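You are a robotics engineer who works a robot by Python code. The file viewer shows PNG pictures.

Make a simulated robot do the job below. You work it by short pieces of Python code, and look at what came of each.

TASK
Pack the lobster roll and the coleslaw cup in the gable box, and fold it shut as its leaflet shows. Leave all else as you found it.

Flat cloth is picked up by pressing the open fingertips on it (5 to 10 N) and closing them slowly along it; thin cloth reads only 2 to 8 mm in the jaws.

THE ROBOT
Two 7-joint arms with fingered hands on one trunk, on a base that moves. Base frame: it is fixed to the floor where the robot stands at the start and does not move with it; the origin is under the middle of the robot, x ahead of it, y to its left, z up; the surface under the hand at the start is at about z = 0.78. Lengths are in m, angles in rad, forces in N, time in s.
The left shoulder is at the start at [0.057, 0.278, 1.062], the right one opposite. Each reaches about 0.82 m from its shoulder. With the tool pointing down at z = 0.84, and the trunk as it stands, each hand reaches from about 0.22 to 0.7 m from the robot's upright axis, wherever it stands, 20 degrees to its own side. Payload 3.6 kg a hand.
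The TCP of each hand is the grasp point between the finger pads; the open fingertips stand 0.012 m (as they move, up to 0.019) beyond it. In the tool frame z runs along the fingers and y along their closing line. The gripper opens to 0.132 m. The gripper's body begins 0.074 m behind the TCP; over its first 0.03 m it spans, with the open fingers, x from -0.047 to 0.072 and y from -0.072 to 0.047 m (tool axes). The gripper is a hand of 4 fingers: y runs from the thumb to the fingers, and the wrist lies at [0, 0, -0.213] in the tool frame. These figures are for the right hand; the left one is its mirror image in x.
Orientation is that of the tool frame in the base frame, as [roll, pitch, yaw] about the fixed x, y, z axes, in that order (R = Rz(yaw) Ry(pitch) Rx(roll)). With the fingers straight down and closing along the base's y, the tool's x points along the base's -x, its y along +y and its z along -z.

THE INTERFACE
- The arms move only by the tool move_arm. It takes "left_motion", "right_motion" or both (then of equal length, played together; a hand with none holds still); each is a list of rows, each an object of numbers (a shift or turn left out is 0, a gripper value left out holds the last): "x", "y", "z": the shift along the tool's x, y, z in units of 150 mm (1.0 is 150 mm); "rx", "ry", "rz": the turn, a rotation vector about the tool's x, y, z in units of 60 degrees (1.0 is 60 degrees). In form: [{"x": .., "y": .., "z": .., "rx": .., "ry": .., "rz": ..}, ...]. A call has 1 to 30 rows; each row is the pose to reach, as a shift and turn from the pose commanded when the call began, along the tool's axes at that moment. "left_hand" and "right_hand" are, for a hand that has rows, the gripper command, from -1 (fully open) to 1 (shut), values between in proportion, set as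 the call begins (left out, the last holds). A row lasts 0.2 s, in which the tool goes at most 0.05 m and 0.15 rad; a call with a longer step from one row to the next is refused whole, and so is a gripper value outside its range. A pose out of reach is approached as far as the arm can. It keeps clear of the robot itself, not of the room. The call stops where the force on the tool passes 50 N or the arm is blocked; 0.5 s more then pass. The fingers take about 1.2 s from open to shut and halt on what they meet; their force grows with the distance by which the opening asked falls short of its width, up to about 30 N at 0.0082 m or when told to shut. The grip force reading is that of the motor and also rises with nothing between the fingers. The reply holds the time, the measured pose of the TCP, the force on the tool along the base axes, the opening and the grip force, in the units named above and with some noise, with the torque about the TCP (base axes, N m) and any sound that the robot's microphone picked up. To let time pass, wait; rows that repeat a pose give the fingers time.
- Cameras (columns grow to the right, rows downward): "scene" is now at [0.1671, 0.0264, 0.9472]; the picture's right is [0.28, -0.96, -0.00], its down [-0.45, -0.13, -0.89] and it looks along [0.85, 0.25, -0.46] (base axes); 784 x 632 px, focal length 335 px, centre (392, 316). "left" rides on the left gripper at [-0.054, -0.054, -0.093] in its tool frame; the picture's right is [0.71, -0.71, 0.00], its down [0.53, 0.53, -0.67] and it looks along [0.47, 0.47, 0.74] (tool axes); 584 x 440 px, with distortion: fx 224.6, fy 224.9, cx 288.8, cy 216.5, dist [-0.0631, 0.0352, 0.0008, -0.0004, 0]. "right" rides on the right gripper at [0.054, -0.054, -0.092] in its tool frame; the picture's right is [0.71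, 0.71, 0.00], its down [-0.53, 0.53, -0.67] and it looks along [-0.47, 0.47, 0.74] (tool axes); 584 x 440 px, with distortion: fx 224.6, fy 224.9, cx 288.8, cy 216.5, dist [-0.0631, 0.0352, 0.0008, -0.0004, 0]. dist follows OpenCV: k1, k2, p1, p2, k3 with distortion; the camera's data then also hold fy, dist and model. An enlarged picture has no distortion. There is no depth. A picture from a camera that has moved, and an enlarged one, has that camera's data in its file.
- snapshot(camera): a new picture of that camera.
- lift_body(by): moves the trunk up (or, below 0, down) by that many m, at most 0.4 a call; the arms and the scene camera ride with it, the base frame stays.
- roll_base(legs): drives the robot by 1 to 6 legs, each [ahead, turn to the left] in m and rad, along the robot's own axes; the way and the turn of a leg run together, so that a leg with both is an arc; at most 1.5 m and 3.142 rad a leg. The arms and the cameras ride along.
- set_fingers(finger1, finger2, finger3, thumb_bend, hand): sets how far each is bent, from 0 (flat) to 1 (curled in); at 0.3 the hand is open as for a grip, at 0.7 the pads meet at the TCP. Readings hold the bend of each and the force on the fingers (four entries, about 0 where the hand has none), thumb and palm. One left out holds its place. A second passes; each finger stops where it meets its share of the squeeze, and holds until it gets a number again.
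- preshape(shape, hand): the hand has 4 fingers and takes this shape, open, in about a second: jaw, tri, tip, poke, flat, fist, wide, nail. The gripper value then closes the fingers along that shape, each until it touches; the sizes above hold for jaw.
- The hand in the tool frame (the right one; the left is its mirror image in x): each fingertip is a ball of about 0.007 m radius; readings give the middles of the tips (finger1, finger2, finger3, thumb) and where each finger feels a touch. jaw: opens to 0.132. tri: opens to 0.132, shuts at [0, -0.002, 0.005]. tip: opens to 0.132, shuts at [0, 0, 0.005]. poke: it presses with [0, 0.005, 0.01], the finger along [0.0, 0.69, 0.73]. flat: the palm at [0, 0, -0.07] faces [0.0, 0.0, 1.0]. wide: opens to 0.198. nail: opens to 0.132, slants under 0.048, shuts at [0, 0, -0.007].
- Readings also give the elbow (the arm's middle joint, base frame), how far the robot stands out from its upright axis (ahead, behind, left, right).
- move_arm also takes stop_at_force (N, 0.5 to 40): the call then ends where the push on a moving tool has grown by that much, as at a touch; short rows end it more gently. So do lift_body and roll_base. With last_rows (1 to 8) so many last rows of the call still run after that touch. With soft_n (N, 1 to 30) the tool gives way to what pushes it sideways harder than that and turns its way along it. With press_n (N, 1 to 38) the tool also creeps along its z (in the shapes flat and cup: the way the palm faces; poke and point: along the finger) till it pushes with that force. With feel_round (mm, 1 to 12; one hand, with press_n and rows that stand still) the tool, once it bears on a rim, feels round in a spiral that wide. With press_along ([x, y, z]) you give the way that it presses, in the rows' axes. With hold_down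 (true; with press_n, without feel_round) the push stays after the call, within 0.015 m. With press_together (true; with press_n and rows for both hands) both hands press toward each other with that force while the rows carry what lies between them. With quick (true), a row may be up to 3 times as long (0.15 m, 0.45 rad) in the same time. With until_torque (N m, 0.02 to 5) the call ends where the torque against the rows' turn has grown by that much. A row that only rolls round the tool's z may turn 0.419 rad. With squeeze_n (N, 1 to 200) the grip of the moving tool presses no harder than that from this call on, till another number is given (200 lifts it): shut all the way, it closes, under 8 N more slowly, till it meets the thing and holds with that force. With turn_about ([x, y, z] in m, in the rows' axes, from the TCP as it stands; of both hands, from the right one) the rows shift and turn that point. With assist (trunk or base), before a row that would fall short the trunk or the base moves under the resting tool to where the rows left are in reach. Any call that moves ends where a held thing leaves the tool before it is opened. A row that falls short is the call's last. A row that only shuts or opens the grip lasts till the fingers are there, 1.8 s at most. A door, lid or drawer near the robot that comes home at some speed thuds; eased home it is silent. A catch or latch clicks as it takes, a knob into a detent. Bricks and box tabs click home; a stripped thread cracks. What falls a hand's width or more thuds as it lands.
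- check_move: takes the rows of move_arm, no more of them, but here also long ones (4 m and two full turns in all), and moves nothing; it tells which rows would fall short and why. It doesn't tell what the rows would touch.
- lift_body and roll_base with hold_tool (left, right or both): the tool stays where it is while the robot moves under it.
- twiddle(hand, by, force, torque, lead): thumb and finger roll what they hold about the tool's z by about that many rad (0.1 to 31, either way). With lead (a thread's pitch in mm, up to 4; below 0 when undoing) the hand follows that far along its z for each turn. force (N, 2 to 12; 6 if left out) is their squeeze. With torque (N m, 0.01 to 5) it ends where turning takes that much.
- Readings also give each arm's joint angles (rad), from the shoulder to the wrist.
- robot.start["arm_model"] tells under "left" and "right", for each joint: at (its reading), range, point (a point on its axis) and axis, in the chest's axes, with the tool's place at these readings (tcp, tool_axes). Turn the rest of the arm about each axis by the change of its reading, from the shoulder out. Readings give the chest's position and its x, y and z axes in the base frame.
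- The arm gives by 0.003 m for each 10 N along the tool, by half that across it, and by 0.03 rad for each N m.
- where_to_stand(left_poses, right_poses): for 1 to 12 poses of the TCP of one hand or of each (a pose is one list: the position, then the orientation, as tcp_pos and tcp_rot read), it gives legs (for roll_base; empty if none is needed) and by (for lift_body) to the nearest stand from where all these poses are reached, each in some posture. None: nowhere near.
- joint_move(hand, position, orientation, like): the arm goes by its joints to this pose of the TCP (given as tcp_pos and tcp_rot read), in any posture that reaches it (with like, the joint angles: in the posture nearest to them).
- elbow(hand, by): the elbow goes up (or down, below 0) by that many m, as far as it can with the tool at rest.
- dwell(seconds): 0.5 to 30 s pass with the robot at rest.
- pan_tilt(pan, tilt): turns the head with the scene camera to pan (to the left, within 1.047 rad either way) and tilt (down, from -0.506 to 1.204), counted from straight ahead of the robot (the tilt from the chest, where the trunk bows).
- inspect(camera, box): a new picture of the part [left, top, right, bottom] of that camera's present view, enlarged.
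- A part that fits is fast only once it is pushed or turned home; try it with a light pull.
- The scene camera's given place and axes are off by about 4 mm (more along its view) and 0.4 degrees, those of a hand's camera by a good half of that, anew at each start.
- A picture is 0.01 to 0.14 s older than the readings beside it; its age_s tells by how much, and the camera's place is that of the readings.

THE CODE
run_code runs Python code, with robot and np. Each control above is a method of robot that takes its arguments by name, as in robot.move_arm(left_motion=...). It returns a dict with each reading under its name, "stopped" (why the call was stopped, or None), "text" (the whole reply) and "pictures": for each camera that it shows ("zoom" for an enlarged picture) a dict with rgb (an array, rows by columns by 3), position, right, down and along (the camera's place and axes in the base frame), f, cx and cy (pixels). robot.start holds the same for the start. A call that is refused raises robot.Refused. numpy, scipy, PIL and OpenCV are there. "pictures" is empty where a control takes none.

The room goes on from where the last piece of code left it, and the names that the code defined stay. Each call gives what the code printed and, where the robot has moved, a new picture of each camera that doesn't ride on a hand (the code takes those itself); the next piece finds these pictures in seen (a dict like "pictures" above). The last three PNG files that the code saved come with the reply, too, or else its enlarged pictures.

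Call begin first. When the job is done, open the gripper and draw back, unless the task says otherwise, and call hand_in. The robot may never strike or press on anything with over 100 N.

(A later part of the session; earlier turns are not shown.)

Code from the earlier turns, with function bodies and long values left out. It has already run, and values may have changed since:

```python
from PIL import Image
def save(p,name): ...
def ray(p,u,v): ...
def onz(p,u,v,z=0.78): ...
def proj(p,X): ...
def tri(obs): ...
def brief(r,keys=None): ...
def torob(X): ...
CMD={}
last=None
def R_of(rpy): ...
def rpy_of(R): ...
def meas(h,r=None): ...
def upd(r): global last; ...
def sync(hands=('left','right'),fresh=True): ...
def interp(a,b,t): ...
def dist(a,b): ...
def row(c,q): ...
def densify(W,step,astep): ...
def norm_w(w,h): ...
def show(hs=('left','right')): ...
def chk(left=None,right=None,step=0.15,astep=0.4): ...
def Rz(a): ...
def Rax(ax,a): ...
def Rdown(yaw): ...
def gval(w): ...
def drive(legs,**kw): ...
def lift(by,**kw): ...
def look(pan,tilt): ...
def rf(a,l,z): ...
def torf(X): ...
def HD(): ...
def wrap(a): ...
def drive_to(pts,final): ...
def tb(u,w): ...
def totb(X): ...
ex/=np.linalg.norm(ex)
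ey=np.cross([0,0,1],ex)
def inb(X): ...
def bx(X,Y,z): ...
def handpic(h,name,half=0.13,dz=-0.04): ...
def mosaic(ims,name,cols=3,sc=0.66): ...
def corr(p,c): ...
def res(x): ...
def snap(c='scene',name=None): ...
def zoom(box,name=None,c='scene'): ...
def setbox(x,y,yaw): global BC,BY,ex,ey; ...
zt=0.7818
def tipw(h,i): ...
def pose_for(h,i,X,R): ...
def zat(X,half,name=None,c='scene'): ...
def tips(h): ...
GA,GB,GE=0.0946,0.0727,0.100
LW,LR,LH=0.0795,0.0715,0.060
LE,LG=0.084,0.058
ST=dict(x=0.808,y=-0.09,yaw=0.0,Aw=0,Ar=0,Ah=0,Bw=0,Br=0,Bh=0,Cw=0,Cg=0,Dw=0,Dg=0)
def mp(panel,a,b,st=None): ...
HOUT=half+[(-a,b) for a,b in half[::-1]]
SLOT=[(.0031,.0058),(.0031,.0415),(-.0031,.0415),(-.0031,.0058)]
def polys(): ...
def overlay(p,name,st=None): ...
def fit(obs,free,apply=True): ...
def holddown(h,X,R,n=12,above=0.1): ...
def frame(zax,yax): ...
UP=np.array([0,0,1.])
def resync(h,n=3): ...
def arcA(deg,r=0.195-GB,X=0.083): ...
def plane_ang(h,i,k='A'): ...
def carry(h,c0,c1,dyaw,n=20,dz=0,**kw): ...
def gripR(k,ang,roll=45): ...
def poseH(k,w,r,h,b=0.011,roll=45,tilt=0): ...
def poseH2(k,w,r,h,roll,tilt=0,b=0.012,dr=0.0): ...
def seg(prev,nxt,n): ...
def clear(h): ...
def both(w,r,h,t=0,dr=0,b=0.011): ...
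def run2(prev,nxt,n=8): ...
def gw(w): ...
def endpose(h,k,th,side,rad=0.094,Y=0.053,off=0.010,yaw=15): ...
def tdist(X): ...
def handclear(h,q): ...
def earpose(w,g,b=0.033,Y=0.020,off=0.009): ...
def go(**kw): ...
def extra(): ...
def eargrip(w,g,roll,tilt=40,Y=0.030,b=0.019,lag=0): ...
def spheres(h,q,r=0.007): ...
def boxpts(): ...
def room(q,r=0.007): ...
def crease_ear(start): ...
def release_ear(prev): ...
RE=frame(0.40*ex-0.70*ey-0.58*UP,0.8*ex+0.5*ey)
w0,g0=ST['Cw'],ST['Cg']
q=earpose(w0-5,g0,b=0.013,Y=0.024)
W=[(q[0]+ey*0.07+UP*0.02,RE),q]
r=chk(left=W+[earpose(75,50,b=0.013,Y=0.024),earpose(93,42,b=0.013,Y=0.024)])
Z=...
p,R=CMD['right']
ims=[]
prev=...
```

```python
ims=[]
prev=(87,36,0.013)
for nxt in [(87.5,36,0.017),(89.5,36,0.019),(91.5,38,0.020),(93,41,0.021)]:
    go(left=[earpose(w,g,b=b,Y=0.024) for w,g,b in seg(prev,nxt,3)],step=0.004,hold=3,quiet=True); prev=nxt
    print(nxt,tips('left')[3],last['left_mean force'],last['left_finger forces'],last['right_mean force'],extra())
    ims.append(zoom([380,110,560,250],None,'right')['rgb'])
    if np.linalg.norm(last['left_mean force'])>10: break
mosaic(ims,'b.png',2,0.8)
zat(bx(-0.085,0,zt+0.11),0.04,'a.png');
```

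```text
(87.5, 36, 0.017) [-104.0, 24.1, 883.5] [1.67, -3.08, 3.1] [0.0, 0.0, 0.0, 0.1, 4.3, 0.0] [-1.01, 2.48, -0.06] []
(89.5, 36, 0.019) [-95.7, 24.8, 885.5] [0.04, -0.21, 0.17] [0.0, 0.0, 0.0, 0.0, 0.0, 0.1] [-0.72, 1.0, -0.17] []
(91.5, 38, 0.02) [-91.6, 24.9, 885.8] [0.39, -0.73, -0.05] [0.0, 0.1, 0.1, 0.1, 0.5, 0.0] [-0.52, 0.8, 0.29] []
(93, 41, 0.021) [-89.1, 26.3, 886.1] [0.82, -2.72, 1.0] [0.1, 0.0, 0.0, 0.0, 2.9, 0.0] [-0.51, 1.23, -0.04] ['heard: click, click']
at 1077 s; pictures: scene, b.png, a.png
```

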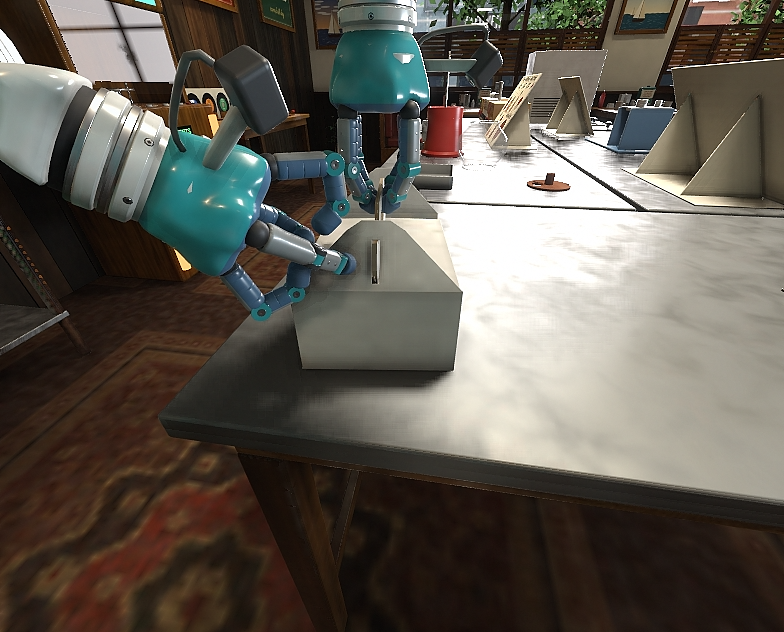

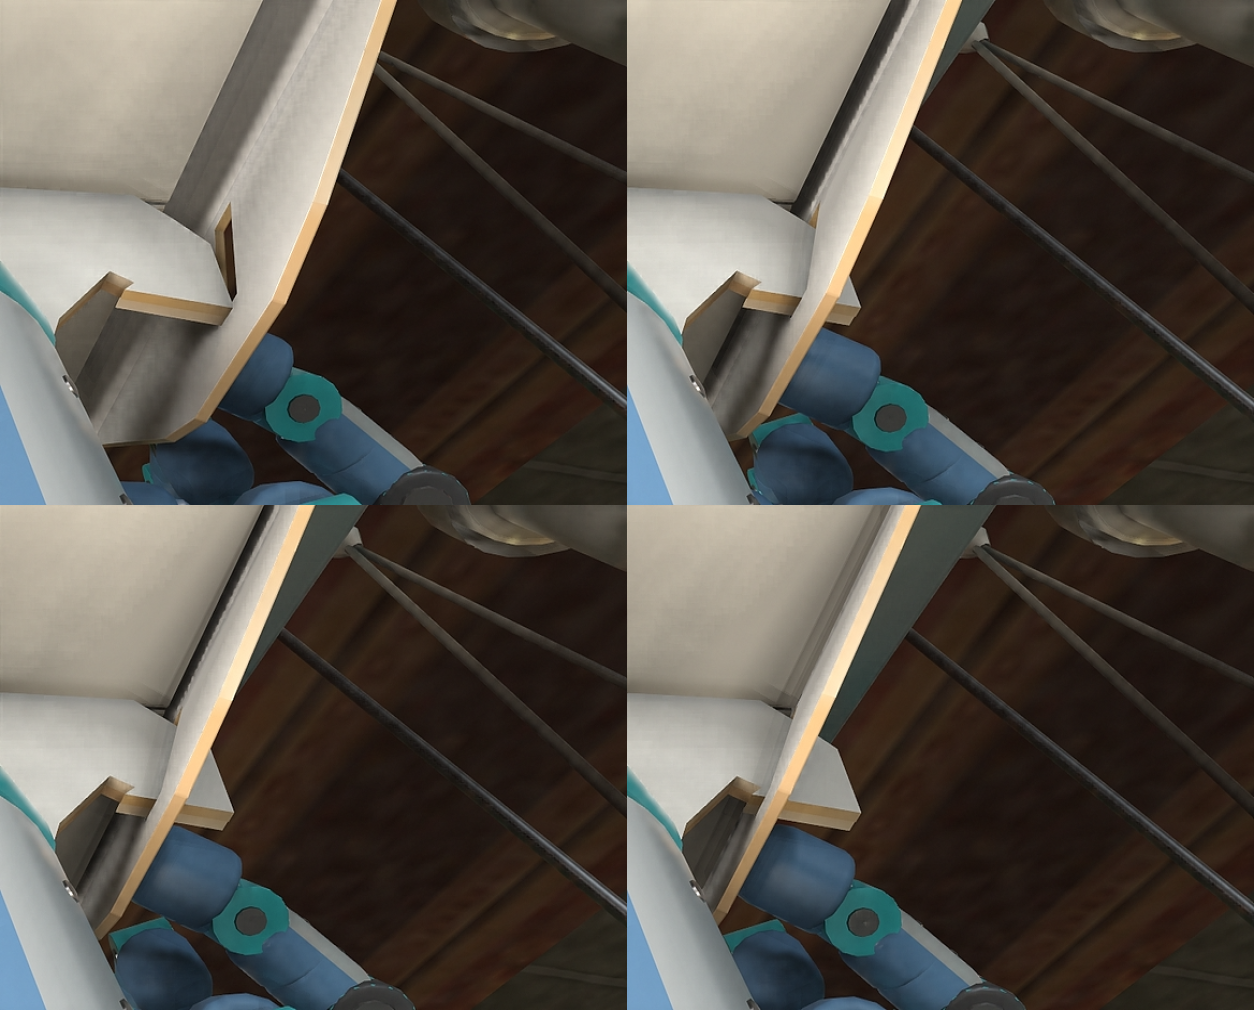

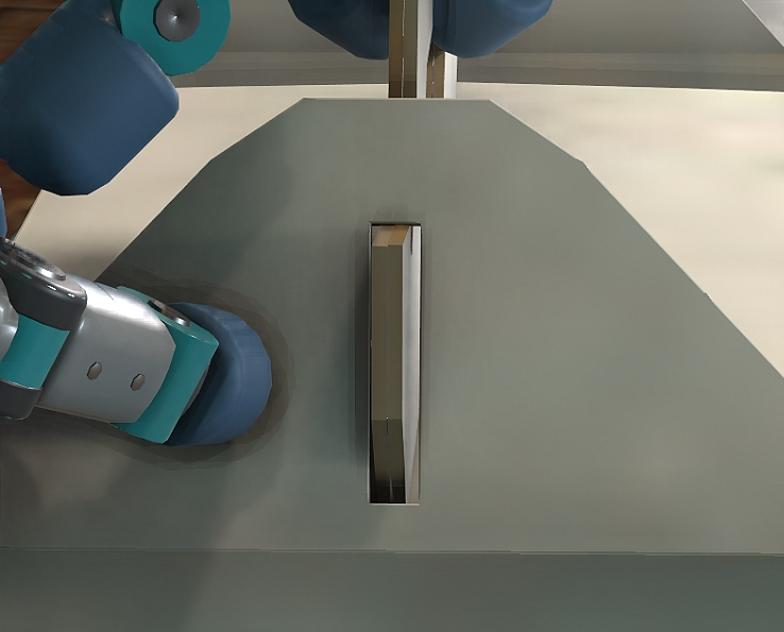

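```python
ims=[]
def hookpic(): ims.append(zoom([390,140,480,210],None,'right')['rgb'])
go(left=earpose(93,43,b=0.026,Y=0.023),step=0.002,hold=3,quiet=True); print(last['left_mean force'],extra())
upd(robot.dwell(seconds=20)); print(last['left_mean force'],last['right_mean force'],extra()); hookpic()
p,R=CMD['right']
go(right=(p+UP*0.0015,R),step=0.001,hold=3,quiet=True); print(last['left_mean force'],last['right_mean force'],extra())
for off in [0.011,0.014,0.022]:
    go(left=earpose(93,43,b=0.026,Y=0.023,off=off),step=0.001,hold=3,quiet=True); print(off,last['left_mean force'],last['left_finger forces'],last['right_mean force'],extra()); hookpic()
mosaic(ims,'b.png',2,0.8)
```

```text
[1.94, -6.09, 0.8] []
[2.46, -5.49, 1.12] [-2.22, 5.53, -0.01] []
[2.13, -4.95, 1.16] [-1.49, 4.74, 0.22] []
0.011 [1.11, -1.29, 0.82] [0.0, 0.0, 0.0, 0.0, 2.0, 0.0] [-0.8, 0.81, -0.18] []
0.014 [-0.13, 0.14, -0.27] [0.1, 0.0, 0.1, 0.0, 0.1, 0.0] [0.06, -0.3, 0.09] []
0.022 [0.01, 0.08, 0.02] [0.0, 0.1, 0.1, 0.1, 0.0, 0.0] [-0.04, -0.03, -0.25] []
at 1107 s; pictures: scene, b.png
```

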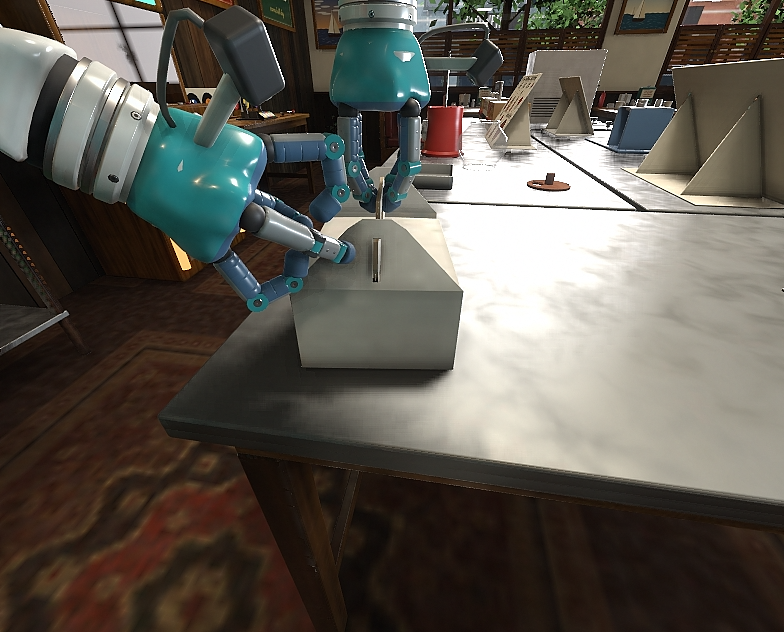

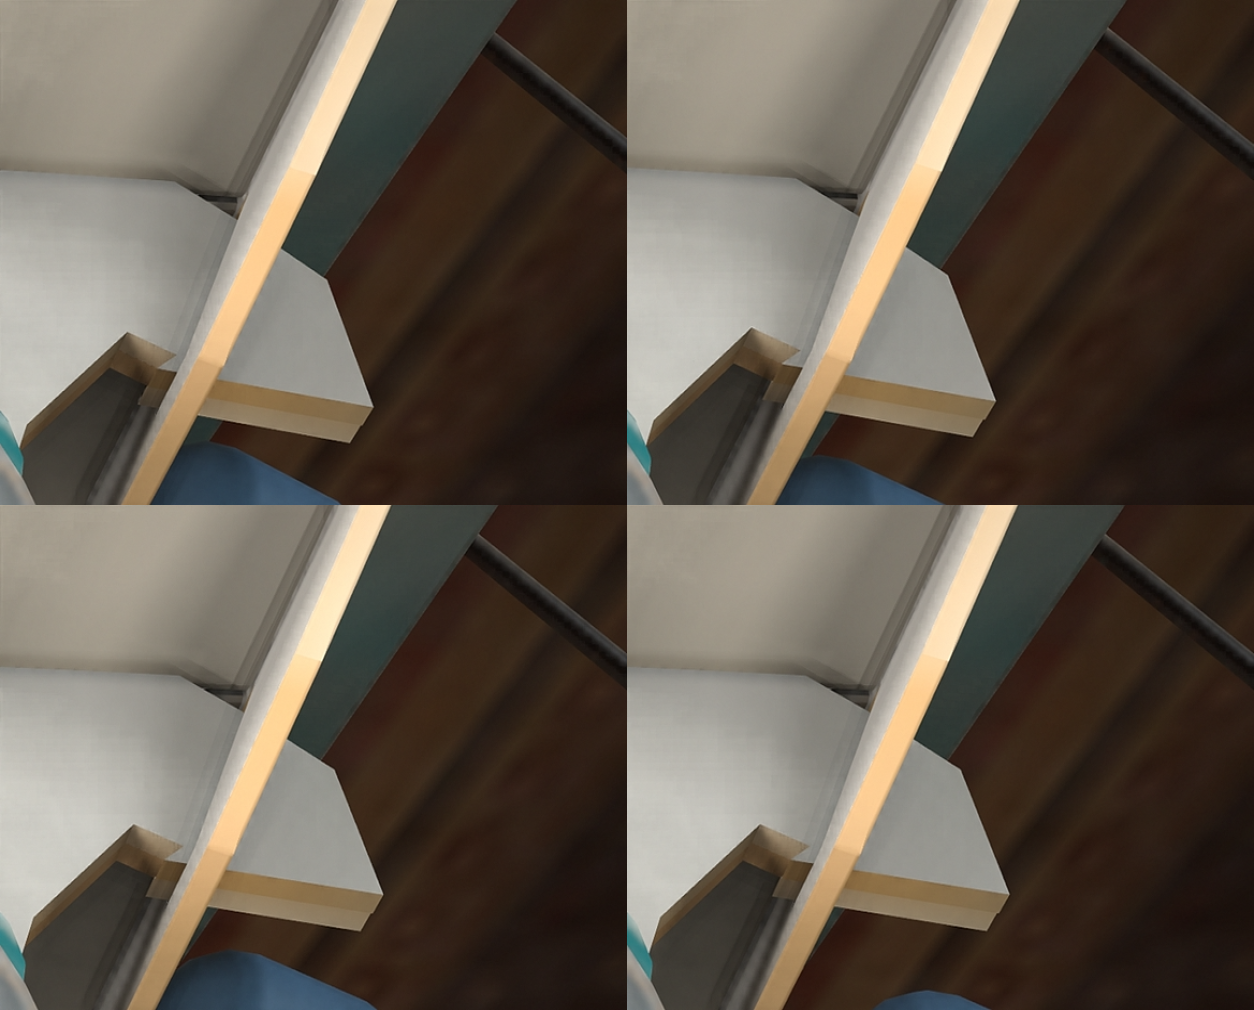

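```python
ims=[]
go(left=earpose(93,43,b=0.028,Y=0.022,off=0.0105),step=0.002,hold=3,quiet=True); print(last['left_mean force'],extra())
pR,RR=CMD['right']; Z0=pR[2]-0.0015
for dz,g in [(0,43),(-0.0015,45),(-0.003,47),(-0.004,50)]:
    go(right=([pR[0],pR[1],Z0+dz],RR),left=earpose(93,g,b=0.028,Y=0.022,off=0.0105),step=0.001,hold=3,quiet=True)
    print(dz,g,tips('left')[3],last['left_mean force'],last['right_mean force'],extra()); hookpic()
    if np.linalg.norm(last['left_mean force'])>8: break
mosaic(ims,'b.png',2,0.8)
```

```text
[0.03, -2.43, 2.39] []
0 43 [-83.6, 23.5, 892.1] [0.9, -0.96, 0.77] [-0.85, 1.67, -0.23] []
-0.0015 45 [-83.4, 23.3, 892.2] [0.92, -4.94, 2.84] [-1.29, 2.96, 0.79] []
-0.003 47 [-82.6, 23.2, 890.9] [1.98, -5.8, 3.54] [-1.05, 3.02, 2.65] []
-0.004 50 [-81.6, 22.9, 891.5] [1.79, -7.8, 2.27] [-0.33, 4.58, 5.02] []
at 1115 s; pictures: scene, b.png
```

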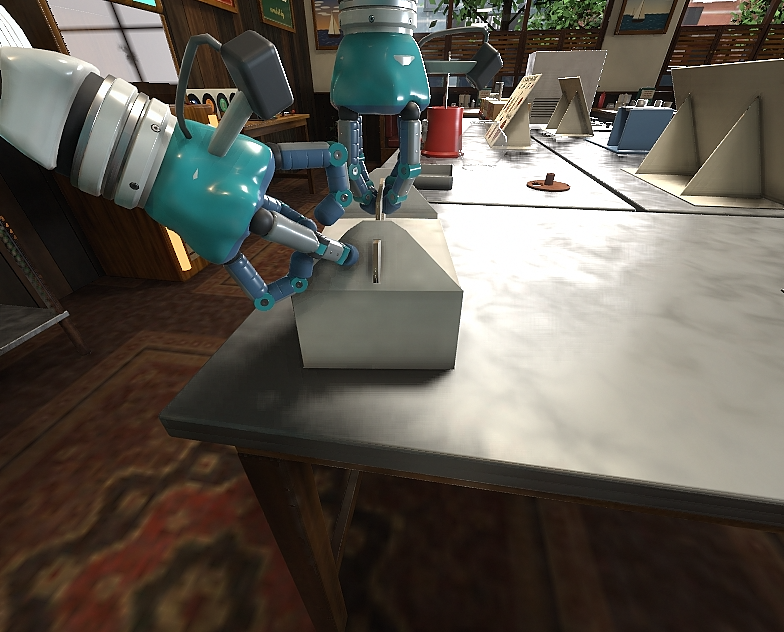

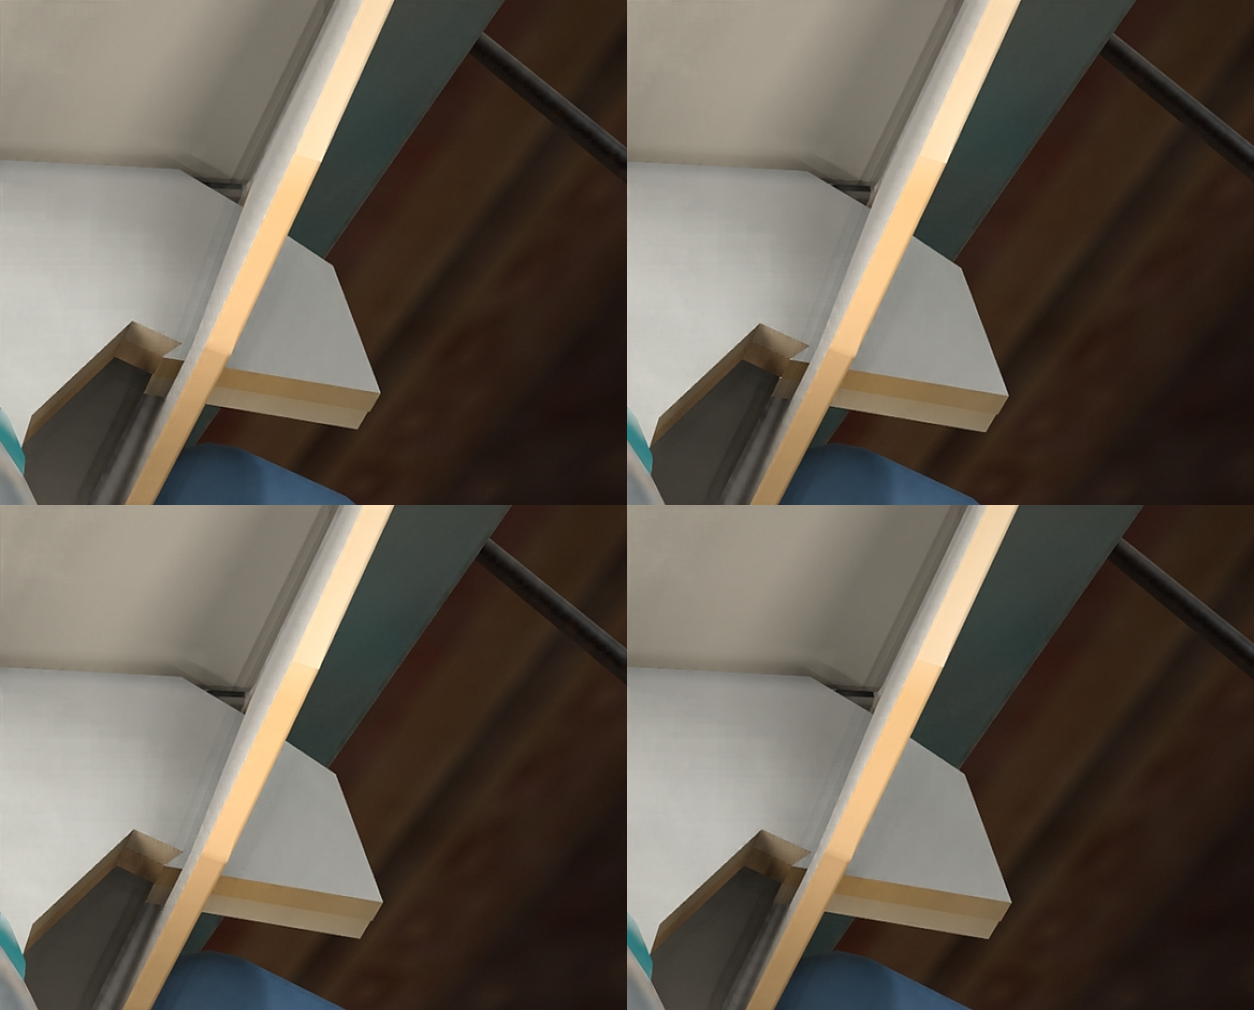

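```python
go(right=([pR[0],pR[1],Z0],RR),left=earpose(93,45,b=0.028,Y=0.022,off=0.012),step=0.001,hold=3,quiet=True); print(last['left_mean force'],last['right_mean force'],extra())
go(left=earpose(93,45,b=0.028,Y=0.022,off=0.03),step=0.003,hold=3,quiet=True); print(last['left_mean force'],last['right_mean force'],extra())
p,R=CMD['left']
go(left=(p+ey*0.16+UP*0.03,R),step=0.02)
upd(robot.preshape(shape='jaw',hand='left'))
def campose(h,C,target,updir):
    s=-1 if h=='left' else 1
    al=np.array([-s*0.4724,0.4724,0.744]); dn=np.array([-s*0.526,0.526,-0.668]); 
    A=frame(al,dn); B=frame(np.array(target)-C,-np.array(updir,float))
    R=B@A.T; return (np.array(C)-R@np.array([s*0.054,-0.054,-0.093]),R)
T=bx(-0.075,0,zt+0.10)
for nm,C,aim,ud in [('a',bx(-0.08,0.24,zt+0.12),T+UP*0.10,-UP),('b',bx(-0.08,0.24,zt+0.12),T-ex*0.09,ex),('c',bx(-0.08,0.24,zt+0.12),T+ex*0.09,-ex)]:
    q=campose('left',C,aim,ud); print(nm,inb(q[0]),q[0][2]-zt,room(q,0.073)); chk(left=q)
```

```text
[1.49, -2.04, 1.21] [-1.64, 2.97, -0.14] []
[0.27, 0.39, 0.17] [-0.48, 0.26, 0.19] []
left p [ 0.4763 -0.2674  0.9389] err [-0.0023  0.001   0.0002] aerr 0.001 F [-0.5, 0.1, 0.2] w 0.0001 ff [0.0, 0.0, 0.0, 0.1, 0.0, 0.0]
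  >> ["left joints allow a turn about the tool's z of: [1.222, -5.061]"]
a [-77.6 124.3] 0.15296809041624804 {'box': np.float64(0.065), 'hand': np.float64(0.052), 'table': np.float64(0.084)}
left hand would fall short: row 3, 4, 5, 6, 7 (row 3: joint 7 at its end (1 is at the shoulder); short by 0.004 m and 0.14 rad; another posture of the arm reaches the last pose; with assist the robot looks for a place from which the rows are in reach)
left fingertips at the last pose, as now bent (base frame): [[0.531, -0.279, 0.886], [0.569, -0.264, 0.978], [0.529, -0.171, 0.978], [0.493, -0.187, 0.886]]
b [-115.   125.3] 0.11043860391500415 {'box': np.float64(0.067), 'hand': np.float64(0.103), 'table': np.float64(0.051)}
every row is in reach
left fingertips at the last pose, as now bent (base frame): [[0.504, -0.224, 0.843], [0.573, -0.297, 0.839], [0.58, -0.294, 0.94], [0.512, -0.22, 0.943]]
c [-40.8 126.6] 0.1105508210279631 {'box': np.float64(0.034), 'hand': np.float64(0.059), 'table': np.float64(0.051)}
left hand would fall short: row 3, 4 (row 3: joint 7 at its end (1 is at the shoulder); short by 0.017 m and 0.244 rad; another posture of the arm reaches the last pose; with assist the robot looks for a place from which the rows are in reach)
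left fingertips at the last pose, as now bent (base frame): [[0.52, -0.242, 0.943], [0.519, -0.141, 0.94], [0.51, -0.145, 0.84], [0.513, -0.246, 0.843]]
at 1123 s; pictures: scene
```

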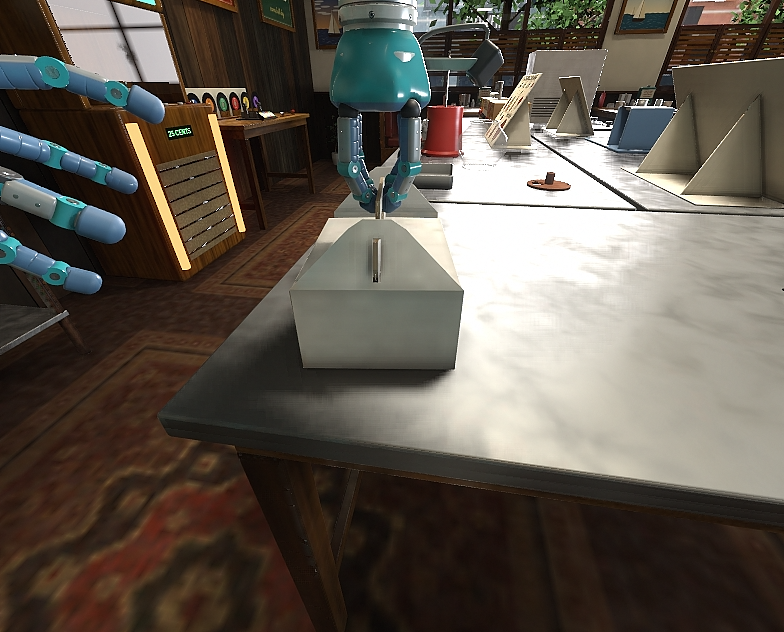

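```python
import inspect as _i
print(ST)
print(meas('left') if callable(meas) else meas)
```

```text
{'x': 0.6143327429836278, 'y': -0.10984015650718164, 'yaw': 1.9423521058788598, 'Aw': 90, 'Ar': 90, 'Ah': 90, 'Bw': 90, 'Br': 90, 'Bh': 90, 'Cw': 52.30146568330766, 'Cg': 50.096288050272804, 'Dw': 70, 'Dg': 0}
(array([ 0.4762, -0.2676,  0.9391]), array([[-0.3485, -0.7859,  0.5109],
       [-0.4688,  0.6181,  0.631 ],
       [-0.8117, -0.0196, -0.5838]]))
at 1123 s; pictures: none, as the robot has not moved
```

```python
S=snap('scene','s.png')
Z=zat(bx(-0.08,0,zt+0.10),0.06,'z.png')
Rr=snap('right','r.png')
print(last['text'])
```

```text
time_s: 1122.6
left_tcp_pos: [0.4762, -0.2676, 0.9391]
left_tcp_rot: [-3.108, 0.947, -2.21]
left_contact_force: [-0.3, -0.6, -0.2]
left_moment: [0.0, -0.01, -0.01]
left_grip_width: 0.1285
left_grip_force: 0.1
left_shape: jaw
left_bend: [0.31, 0.31, 0.31, 0.32]
left_finger forces: [0.0, 0.0, 0.0, 0.0, 0.1, 0.0]
left_fingertips: [[-0.0715, -0.0002, 0.0064], [-0.0002, 0.0715, 0.0059], [0.0711, -0.0001, 0.0051], [0.0004, -0.0719, 0.0065]]
left_joint angles: [0.236, 0.866, -0.054, 2.297, -1.787, 1.208, -1.805]
left_elbow: [0.2938, -0.6448, 0.9241]
right_tcp_pos: [0.6131, -0.1044, 0.911]
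right_tcp_rot: [3.138, 0.002, -0.363]
right_contact_force: [-0.6, 1.2, -1.1]
right_moment: [0.02, -0.01, -0.02]
right_grip_width: 0.0099
right_grip_force: 15.1
right_shape: wide
right_bend: [0.71, 0.7, 0.7, 0.68]
right_finger forces: [16.1, 15.0, 16.2, 0.1, 18.3, 0.0]
right_fingertips: [[0.0073, -0.0008, 0.0035], [0.0004, 0.0092, 0.0025], [-0.0079, -0.0002, 0.0029], [-0.0003, -0.0079, 0.003]]
right_touch: [[0.0048, 0.0018, 0.0033], [0.0035, 0.0074, 0.0023], [-0.0053, -0.0018, 0.003], [-0.0022, -0.0051, 0.0029]]
right_joint angles: [1.637, 0.216, -1.306, 1.012, 1.587, -1.538, -1.314]
right_elbow: [0.897, -0.166, 1.135]
trunk travel left (down, up): [-0.395, 0.281]
robot x, y, heading: [0.8159, -0.5732, 1.925]
stands out: [0.56, 0.26, 0.594, 0.348]
chest position: [0.8139, -0.5648, 1.1165]
chest axes: [[-0.3456, 0.9375, -0.0416], [-0.9383, -0.3459, -0.0001], [-0.0145, 0.039, 0.9991]]
head pan, tilt: [0.051, 0.599]
at 1123 s; pictures: s.png, z.png, r.png
```

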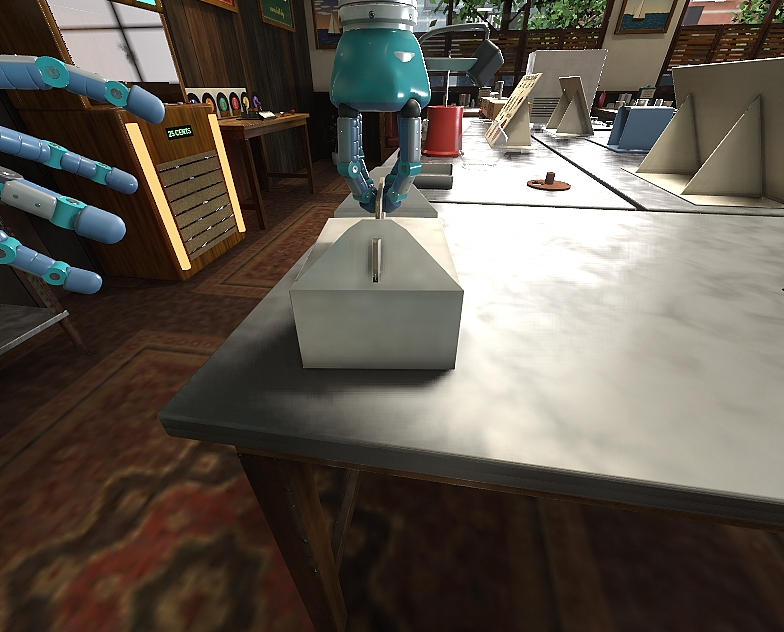

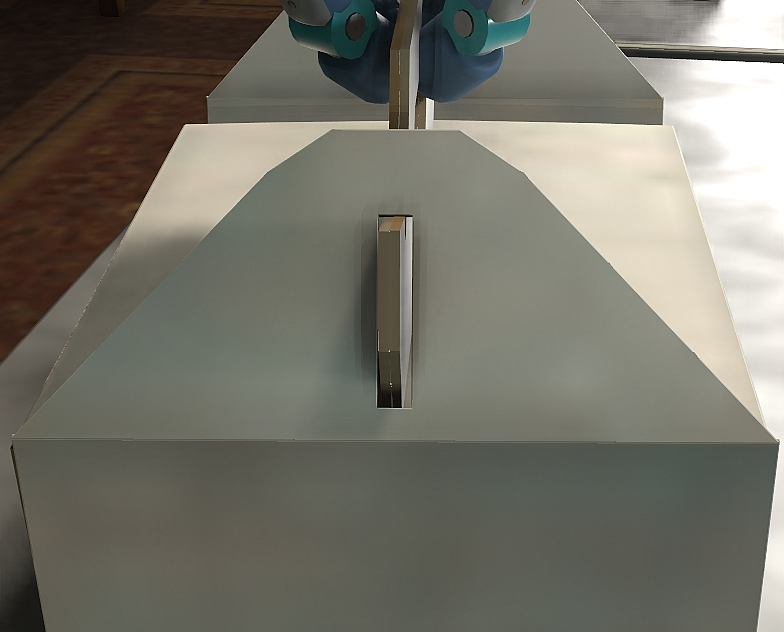

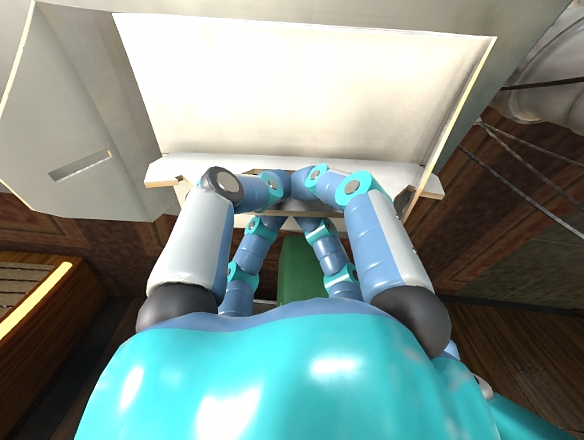

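```python
b=campose('left',bx(-0.08,0.24,zt+0.12),bx(-0.075,0,zt+0.10)-ex*0.09,ex)
print(b, inb(b[0]))
print(inb(CMD['left'][0]))
```

```text
(array([ 0.5394, -0.2625,  0.8922]), array([[ 0.543 ,  0.4336,  0.7191],
       [-0.4896, -0.5323,  0.6906],
       [ 0.6822, -0.7271, -0.0767]])) [-115.   125.3]
[-98.4 184. ]
at 1123 s; pictures: none, as the robot has not moved
```

```python
b=campose('left',bx(-0.08,0.275,zt+0.125),bx(-0.075,0,zt+0.10)-ex*0.10,ex)
print(inb(b[0]),b[0][2], dist(CMD['left'],b))
p0,R0=CMD['left']
w=[(bx(-0.10,0.21,0.95),R0),(bx(-0.11,0.20,0.93),b[1]),b]
chk(left=w)
```

```text
[-114.1  160.1] 0.8963513758930138 (np.float64(0.05108459450354463), np.float64(2.291157452840965))
every row is in reach
left fingertips at the last pose, as now bent (base frame): [[0.47, -0.236, 0.847], [0.54, -0.309, 0.843], [0.548, -0.305, 0.944], [0.479, -0.232, 0.947]]
at 1123 s; pictures: scene
```

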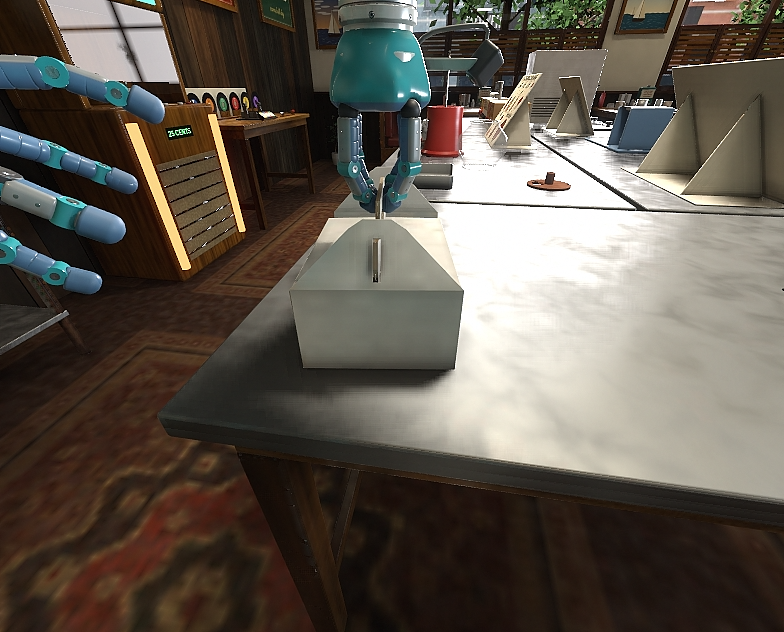

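```python
go(left=w,step=0.02,astep=0.1,hold=2)
L=snap('left','l.png')
Z=zat(bx(-0.075,0,zt+0.10),0.05,'z.png','left')
```

```text
left p [ 0.5042 -0.2754  0.8957] err [-0.0024 -0.0011 -0.0007] aerr 0.004 F [-0.5, -0.4, 0.4] w 0.132 ff [0.0, 0.1, 0.0, 0.0, 0.0, 0.0]
  >> ["left joints allow a turn about the tool's z of: [2.618, -5.236]"]
at 1129 s; pictures: scene, l.png, z.png
```

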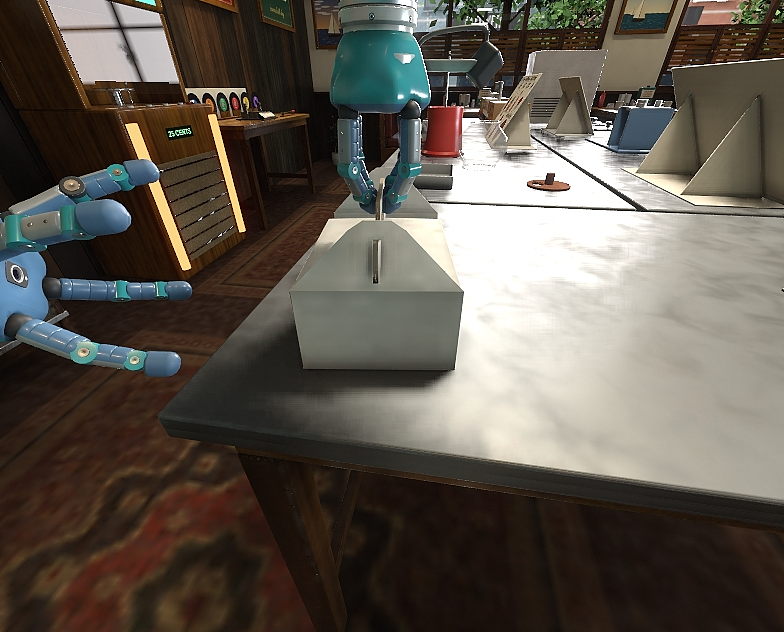

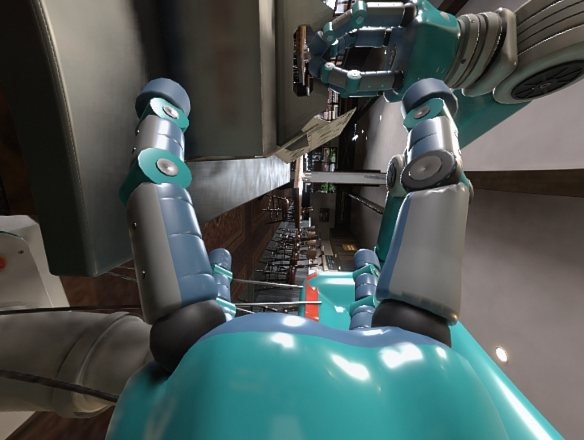

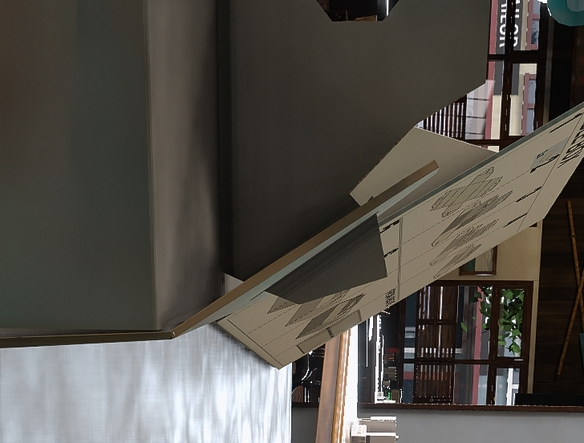

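```python
print(np.round(np.array(HOUT)*1000,1).tolist()); print(np.round(np.array(SLOT)*1000,1).tolist(), GA,GB,GE,LW,LR,LH,LE,LG)
Z=zat(bx(-0.08,0,zt+0.11),0.035,None,'left')
im=np.rot90(Z['rgb'],1).astype(float); im=np.clip((im/255)**0.6*255,0,255).astype(np.uint8)
Image.fromarray(im).resize((880,1168),Image.LANCZOS).save('z.png')
st=dict(ST); st.update(Cw=90,Cg=36)
o=overlay(Z,'o.png',st); Image.fromarray(np.rot90(o,1)).resize((880,1168),Image.LANCZOS).save('o.png')
```

```text
[[86.5, 0.0], [94.5, 18.3], [87.5, 39.3], [69.5, 35.5], [70.7, 33.5], [69.0, 30.0], [55.0, 44.0], [46.0, 60.0], [-46.0, 60.0], [-55.0, 44.0], [-69.0, 30.0], [-70.7, 33.5], [-69.5, 35.5], [-87.5, 39.3], [-94.5, 18.3], [-86.5, 0.0]]
[[3.1, 5.8], [3.1, 41.5], [-3.1, 41.5], [-3.1, 5.8]] 0.0946 0.0727 0.1 0.0795 0.0715 0.06 0.084 0.058
at 1129 s; pictures: z.png, o.png
```

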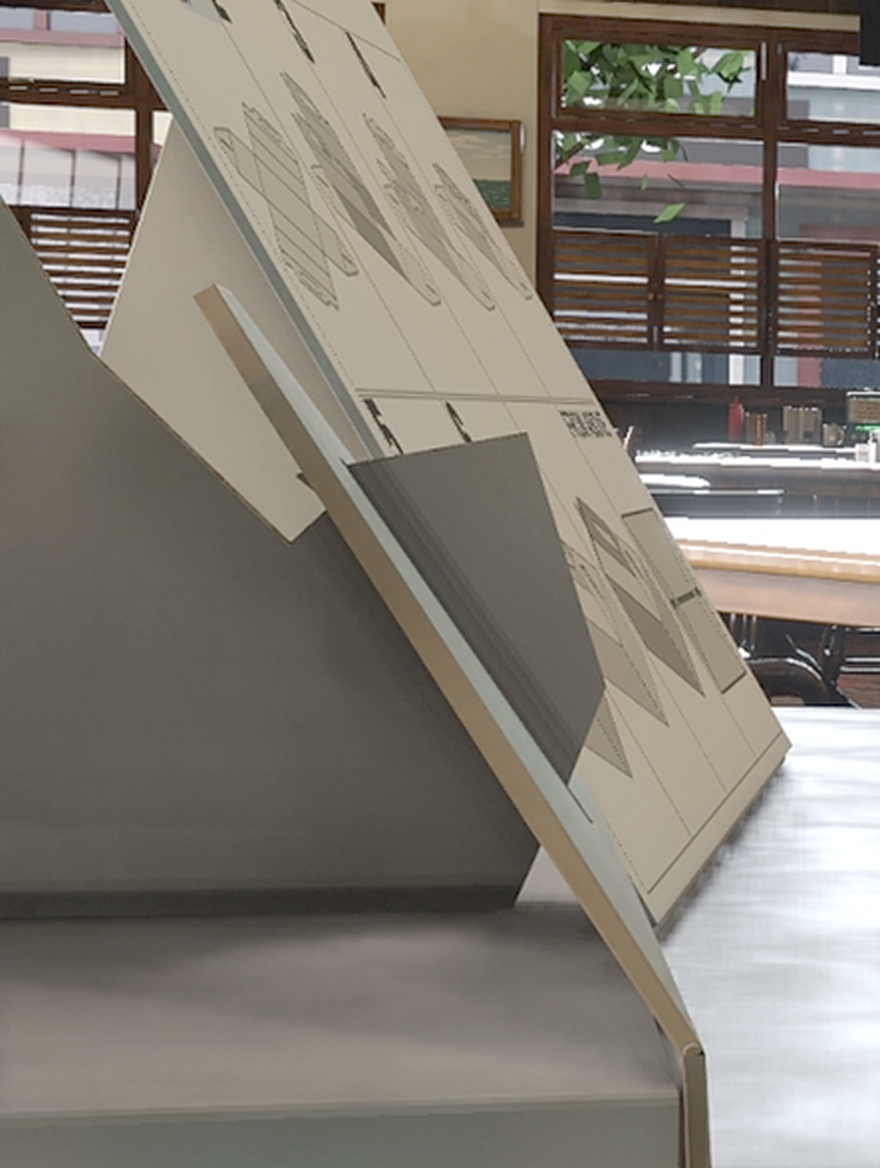

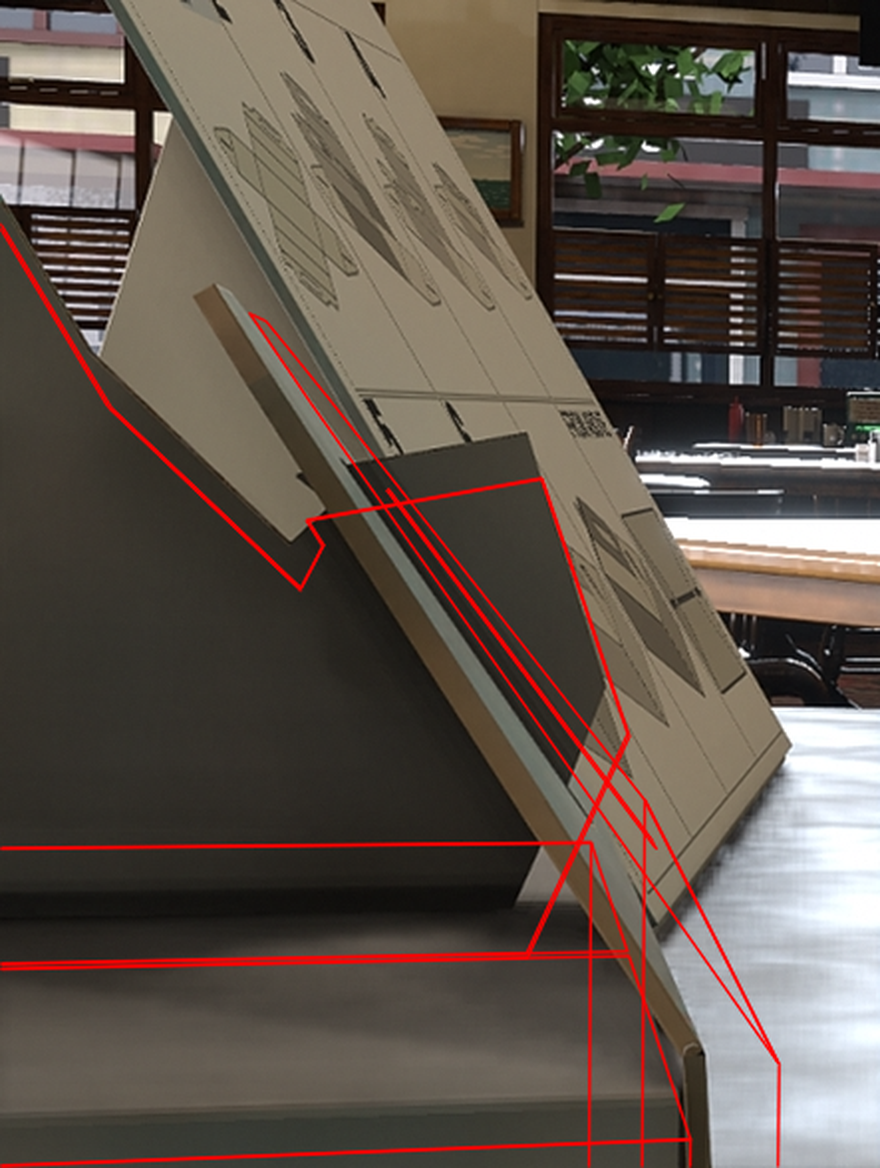

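```python
def side(half=0.022,X=None):
    Z=zat(bx(-0.078,0,zt+0.113) if X is None else X,half,None,'left')
    im=np.rot90(Z['rgb'],1).astype(float); return np.clip((im/255)**0.6*255,0,255).astype(np.uint8).copy()
print(Z0,CMD['right'][0],pR)
pr0,Rr0=CMD['right']; ims=[side()]
for dz in [1,2,3,4,5]:
    go(right=(pr0-UP*dz*0.001,Rr0),step=0.001,hold=4,quiet=True)
    print(dz,last['right_tcp_pos'],last['right_mean force'],last['right_moment'],extra())
    ims.append(side())
    if np.linalg.norm(last['right_mean force'])>12: break
mosaic(ims,'m.png',3,0.9)
```

```text
0.9127 [ 0.614  -0.1053  0.9127] [ 0.614  -0.1053  0.9142]
1 [0.6132, -0.1045, 0.911] [-0.43, 0.53, 0.13] [-0.01, 0.03, -0.02] []
2 [0.6132, -0.1046, 0.9108] [-0.74, 0.86, 1.96] [-0.03, 0.04, -0.02] []
3 [0.6131, -0.1045, 0.9106] [0.41, 0.1, 4.38] [-0.02, 0.02, -0.04] []
4 [0.6132, -0.1043, 0.9111] [0.06, 1.05, 6.16] [0.0, -0.02, -0.02] []
5 [0.6131, -0.1042, 0.911] [1.2, -0.29, 7.92] [-0.05, 0.01, -0.06] []
at 1137 s; pictures: scene
```

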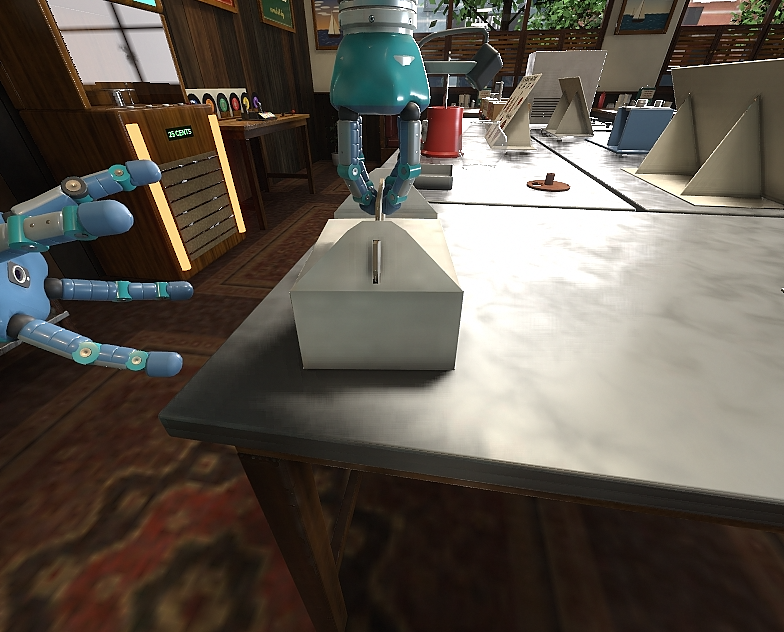

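```python
go(right=(pr0,Rr0),step=0.001,hold=4,quiet=True)
print(last['right_tcp_pos'],last['right_mean force'],extra())
Image.fromarray(np.hstack([ims[0],ims[3],ims[5]])).save('m2.png')
```

```text
[0.6126, -0.1041, 0.9128] [0.04, -0.34, -0.1] []
at 1140 s; pictures: scene, m2.png
```

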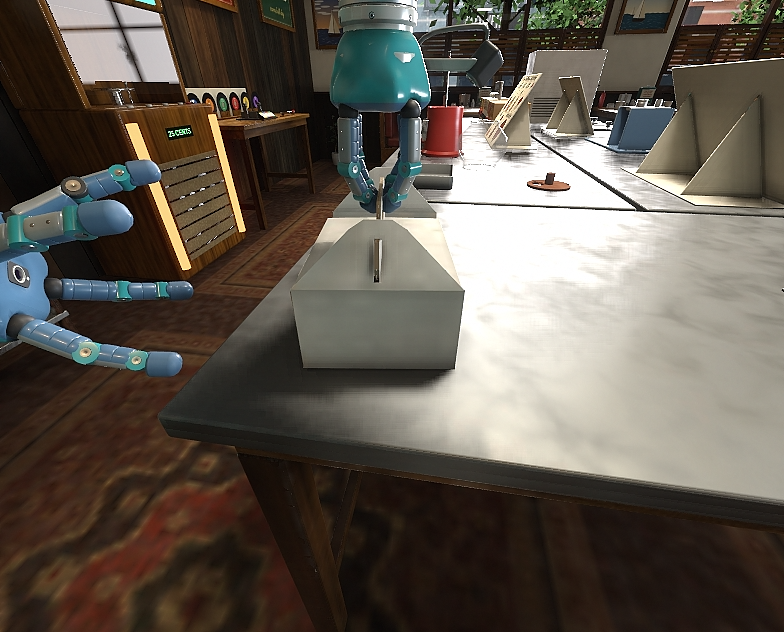

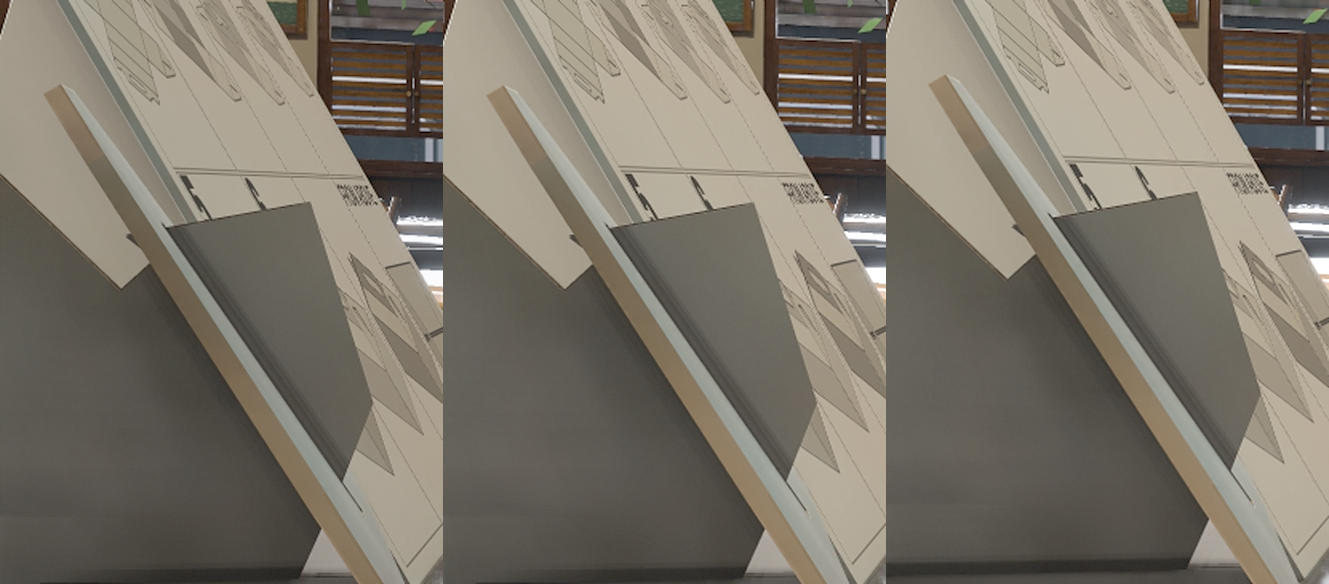

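```python
import os,glob,time
print(os.getcwd())
fs=sorted(glob.glob('*.png'),key=os.path.getmtime)
print([(f,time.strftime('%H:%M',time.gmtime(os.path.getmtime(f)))) for f in fs], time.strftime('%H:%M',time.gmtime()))
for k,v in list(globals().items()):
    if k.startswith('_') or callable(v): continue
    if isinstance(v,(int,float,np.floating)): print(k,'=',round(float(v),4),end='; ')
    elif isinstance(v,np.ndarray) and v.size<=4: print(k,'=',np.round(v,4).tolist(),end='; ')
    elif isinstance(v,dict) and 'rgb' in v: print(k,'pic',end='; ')
```

```text
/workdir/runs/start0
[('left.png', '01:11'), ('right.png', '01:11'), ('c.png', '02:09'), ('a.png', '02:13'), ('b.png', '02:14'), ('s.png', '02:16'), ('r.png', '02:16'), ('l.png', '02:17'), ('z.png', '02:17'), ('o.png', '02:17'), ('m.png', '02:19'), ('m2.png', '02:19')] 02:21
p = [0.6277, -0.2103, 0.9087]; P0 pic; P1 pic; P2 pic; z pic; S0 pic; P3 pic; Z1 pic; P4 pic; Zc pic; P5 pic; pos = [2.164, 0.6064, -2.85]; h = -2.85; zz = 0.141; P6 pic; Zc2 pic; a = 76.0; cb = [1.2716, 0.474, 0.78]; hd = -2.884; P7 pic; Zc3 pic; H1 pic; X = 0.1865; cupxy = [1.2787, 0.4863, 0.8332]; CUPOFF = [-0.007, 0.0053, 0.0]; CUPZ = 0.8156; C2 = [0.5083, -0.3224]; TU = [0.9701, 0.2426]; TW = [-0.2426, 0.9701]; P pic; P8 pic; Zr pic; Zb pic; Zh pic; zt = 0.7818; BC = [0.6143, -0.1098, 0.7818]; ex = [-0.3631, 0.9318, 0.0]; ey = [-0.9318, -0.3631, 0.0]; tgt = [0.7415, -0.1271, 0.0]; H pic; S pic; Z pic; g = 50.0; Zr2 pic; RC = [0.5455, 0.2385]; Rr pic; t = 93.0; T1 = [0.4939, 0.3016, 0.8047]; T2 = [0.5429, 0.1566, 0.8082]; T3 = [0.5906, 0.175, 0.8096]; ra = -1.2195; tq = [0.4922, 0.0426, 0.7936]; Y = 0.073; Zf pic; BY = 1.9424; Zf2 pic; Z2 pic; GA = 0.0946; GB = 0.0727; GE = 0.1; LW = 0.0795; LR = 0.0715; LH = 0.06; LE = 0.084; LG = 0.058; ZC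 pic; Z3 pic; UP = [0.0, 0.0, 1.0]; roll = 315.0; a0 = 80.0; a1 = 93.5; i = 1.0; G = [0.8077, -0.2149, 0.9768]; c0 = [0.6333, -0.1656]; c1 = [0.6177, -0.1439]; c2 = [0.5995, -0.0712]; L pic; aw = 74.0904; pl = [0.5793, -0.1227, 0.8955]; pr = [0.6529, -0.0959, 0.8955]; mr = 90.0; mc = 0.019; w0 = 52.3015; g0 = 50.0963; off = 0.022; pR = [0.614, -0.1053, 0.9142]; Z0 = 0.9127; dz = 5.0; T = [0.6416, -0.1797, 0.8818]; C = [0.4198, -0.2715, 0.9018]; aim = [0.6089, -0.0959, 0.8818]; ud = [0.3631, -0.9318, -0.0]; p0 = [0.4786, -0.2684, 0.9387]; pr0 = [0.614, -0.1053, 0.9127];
at 1140 s; pictures: none, as the robot has not moved
```

```python
names=['Zf','Zf2','Z2','Z3','Z1','Zb','Zh','ZC','z']
mosaic([globals()[n]['rgb'] for n in names],'m.png',3,0.6)
```

```text
at 1140 s; pictures: m.png
```

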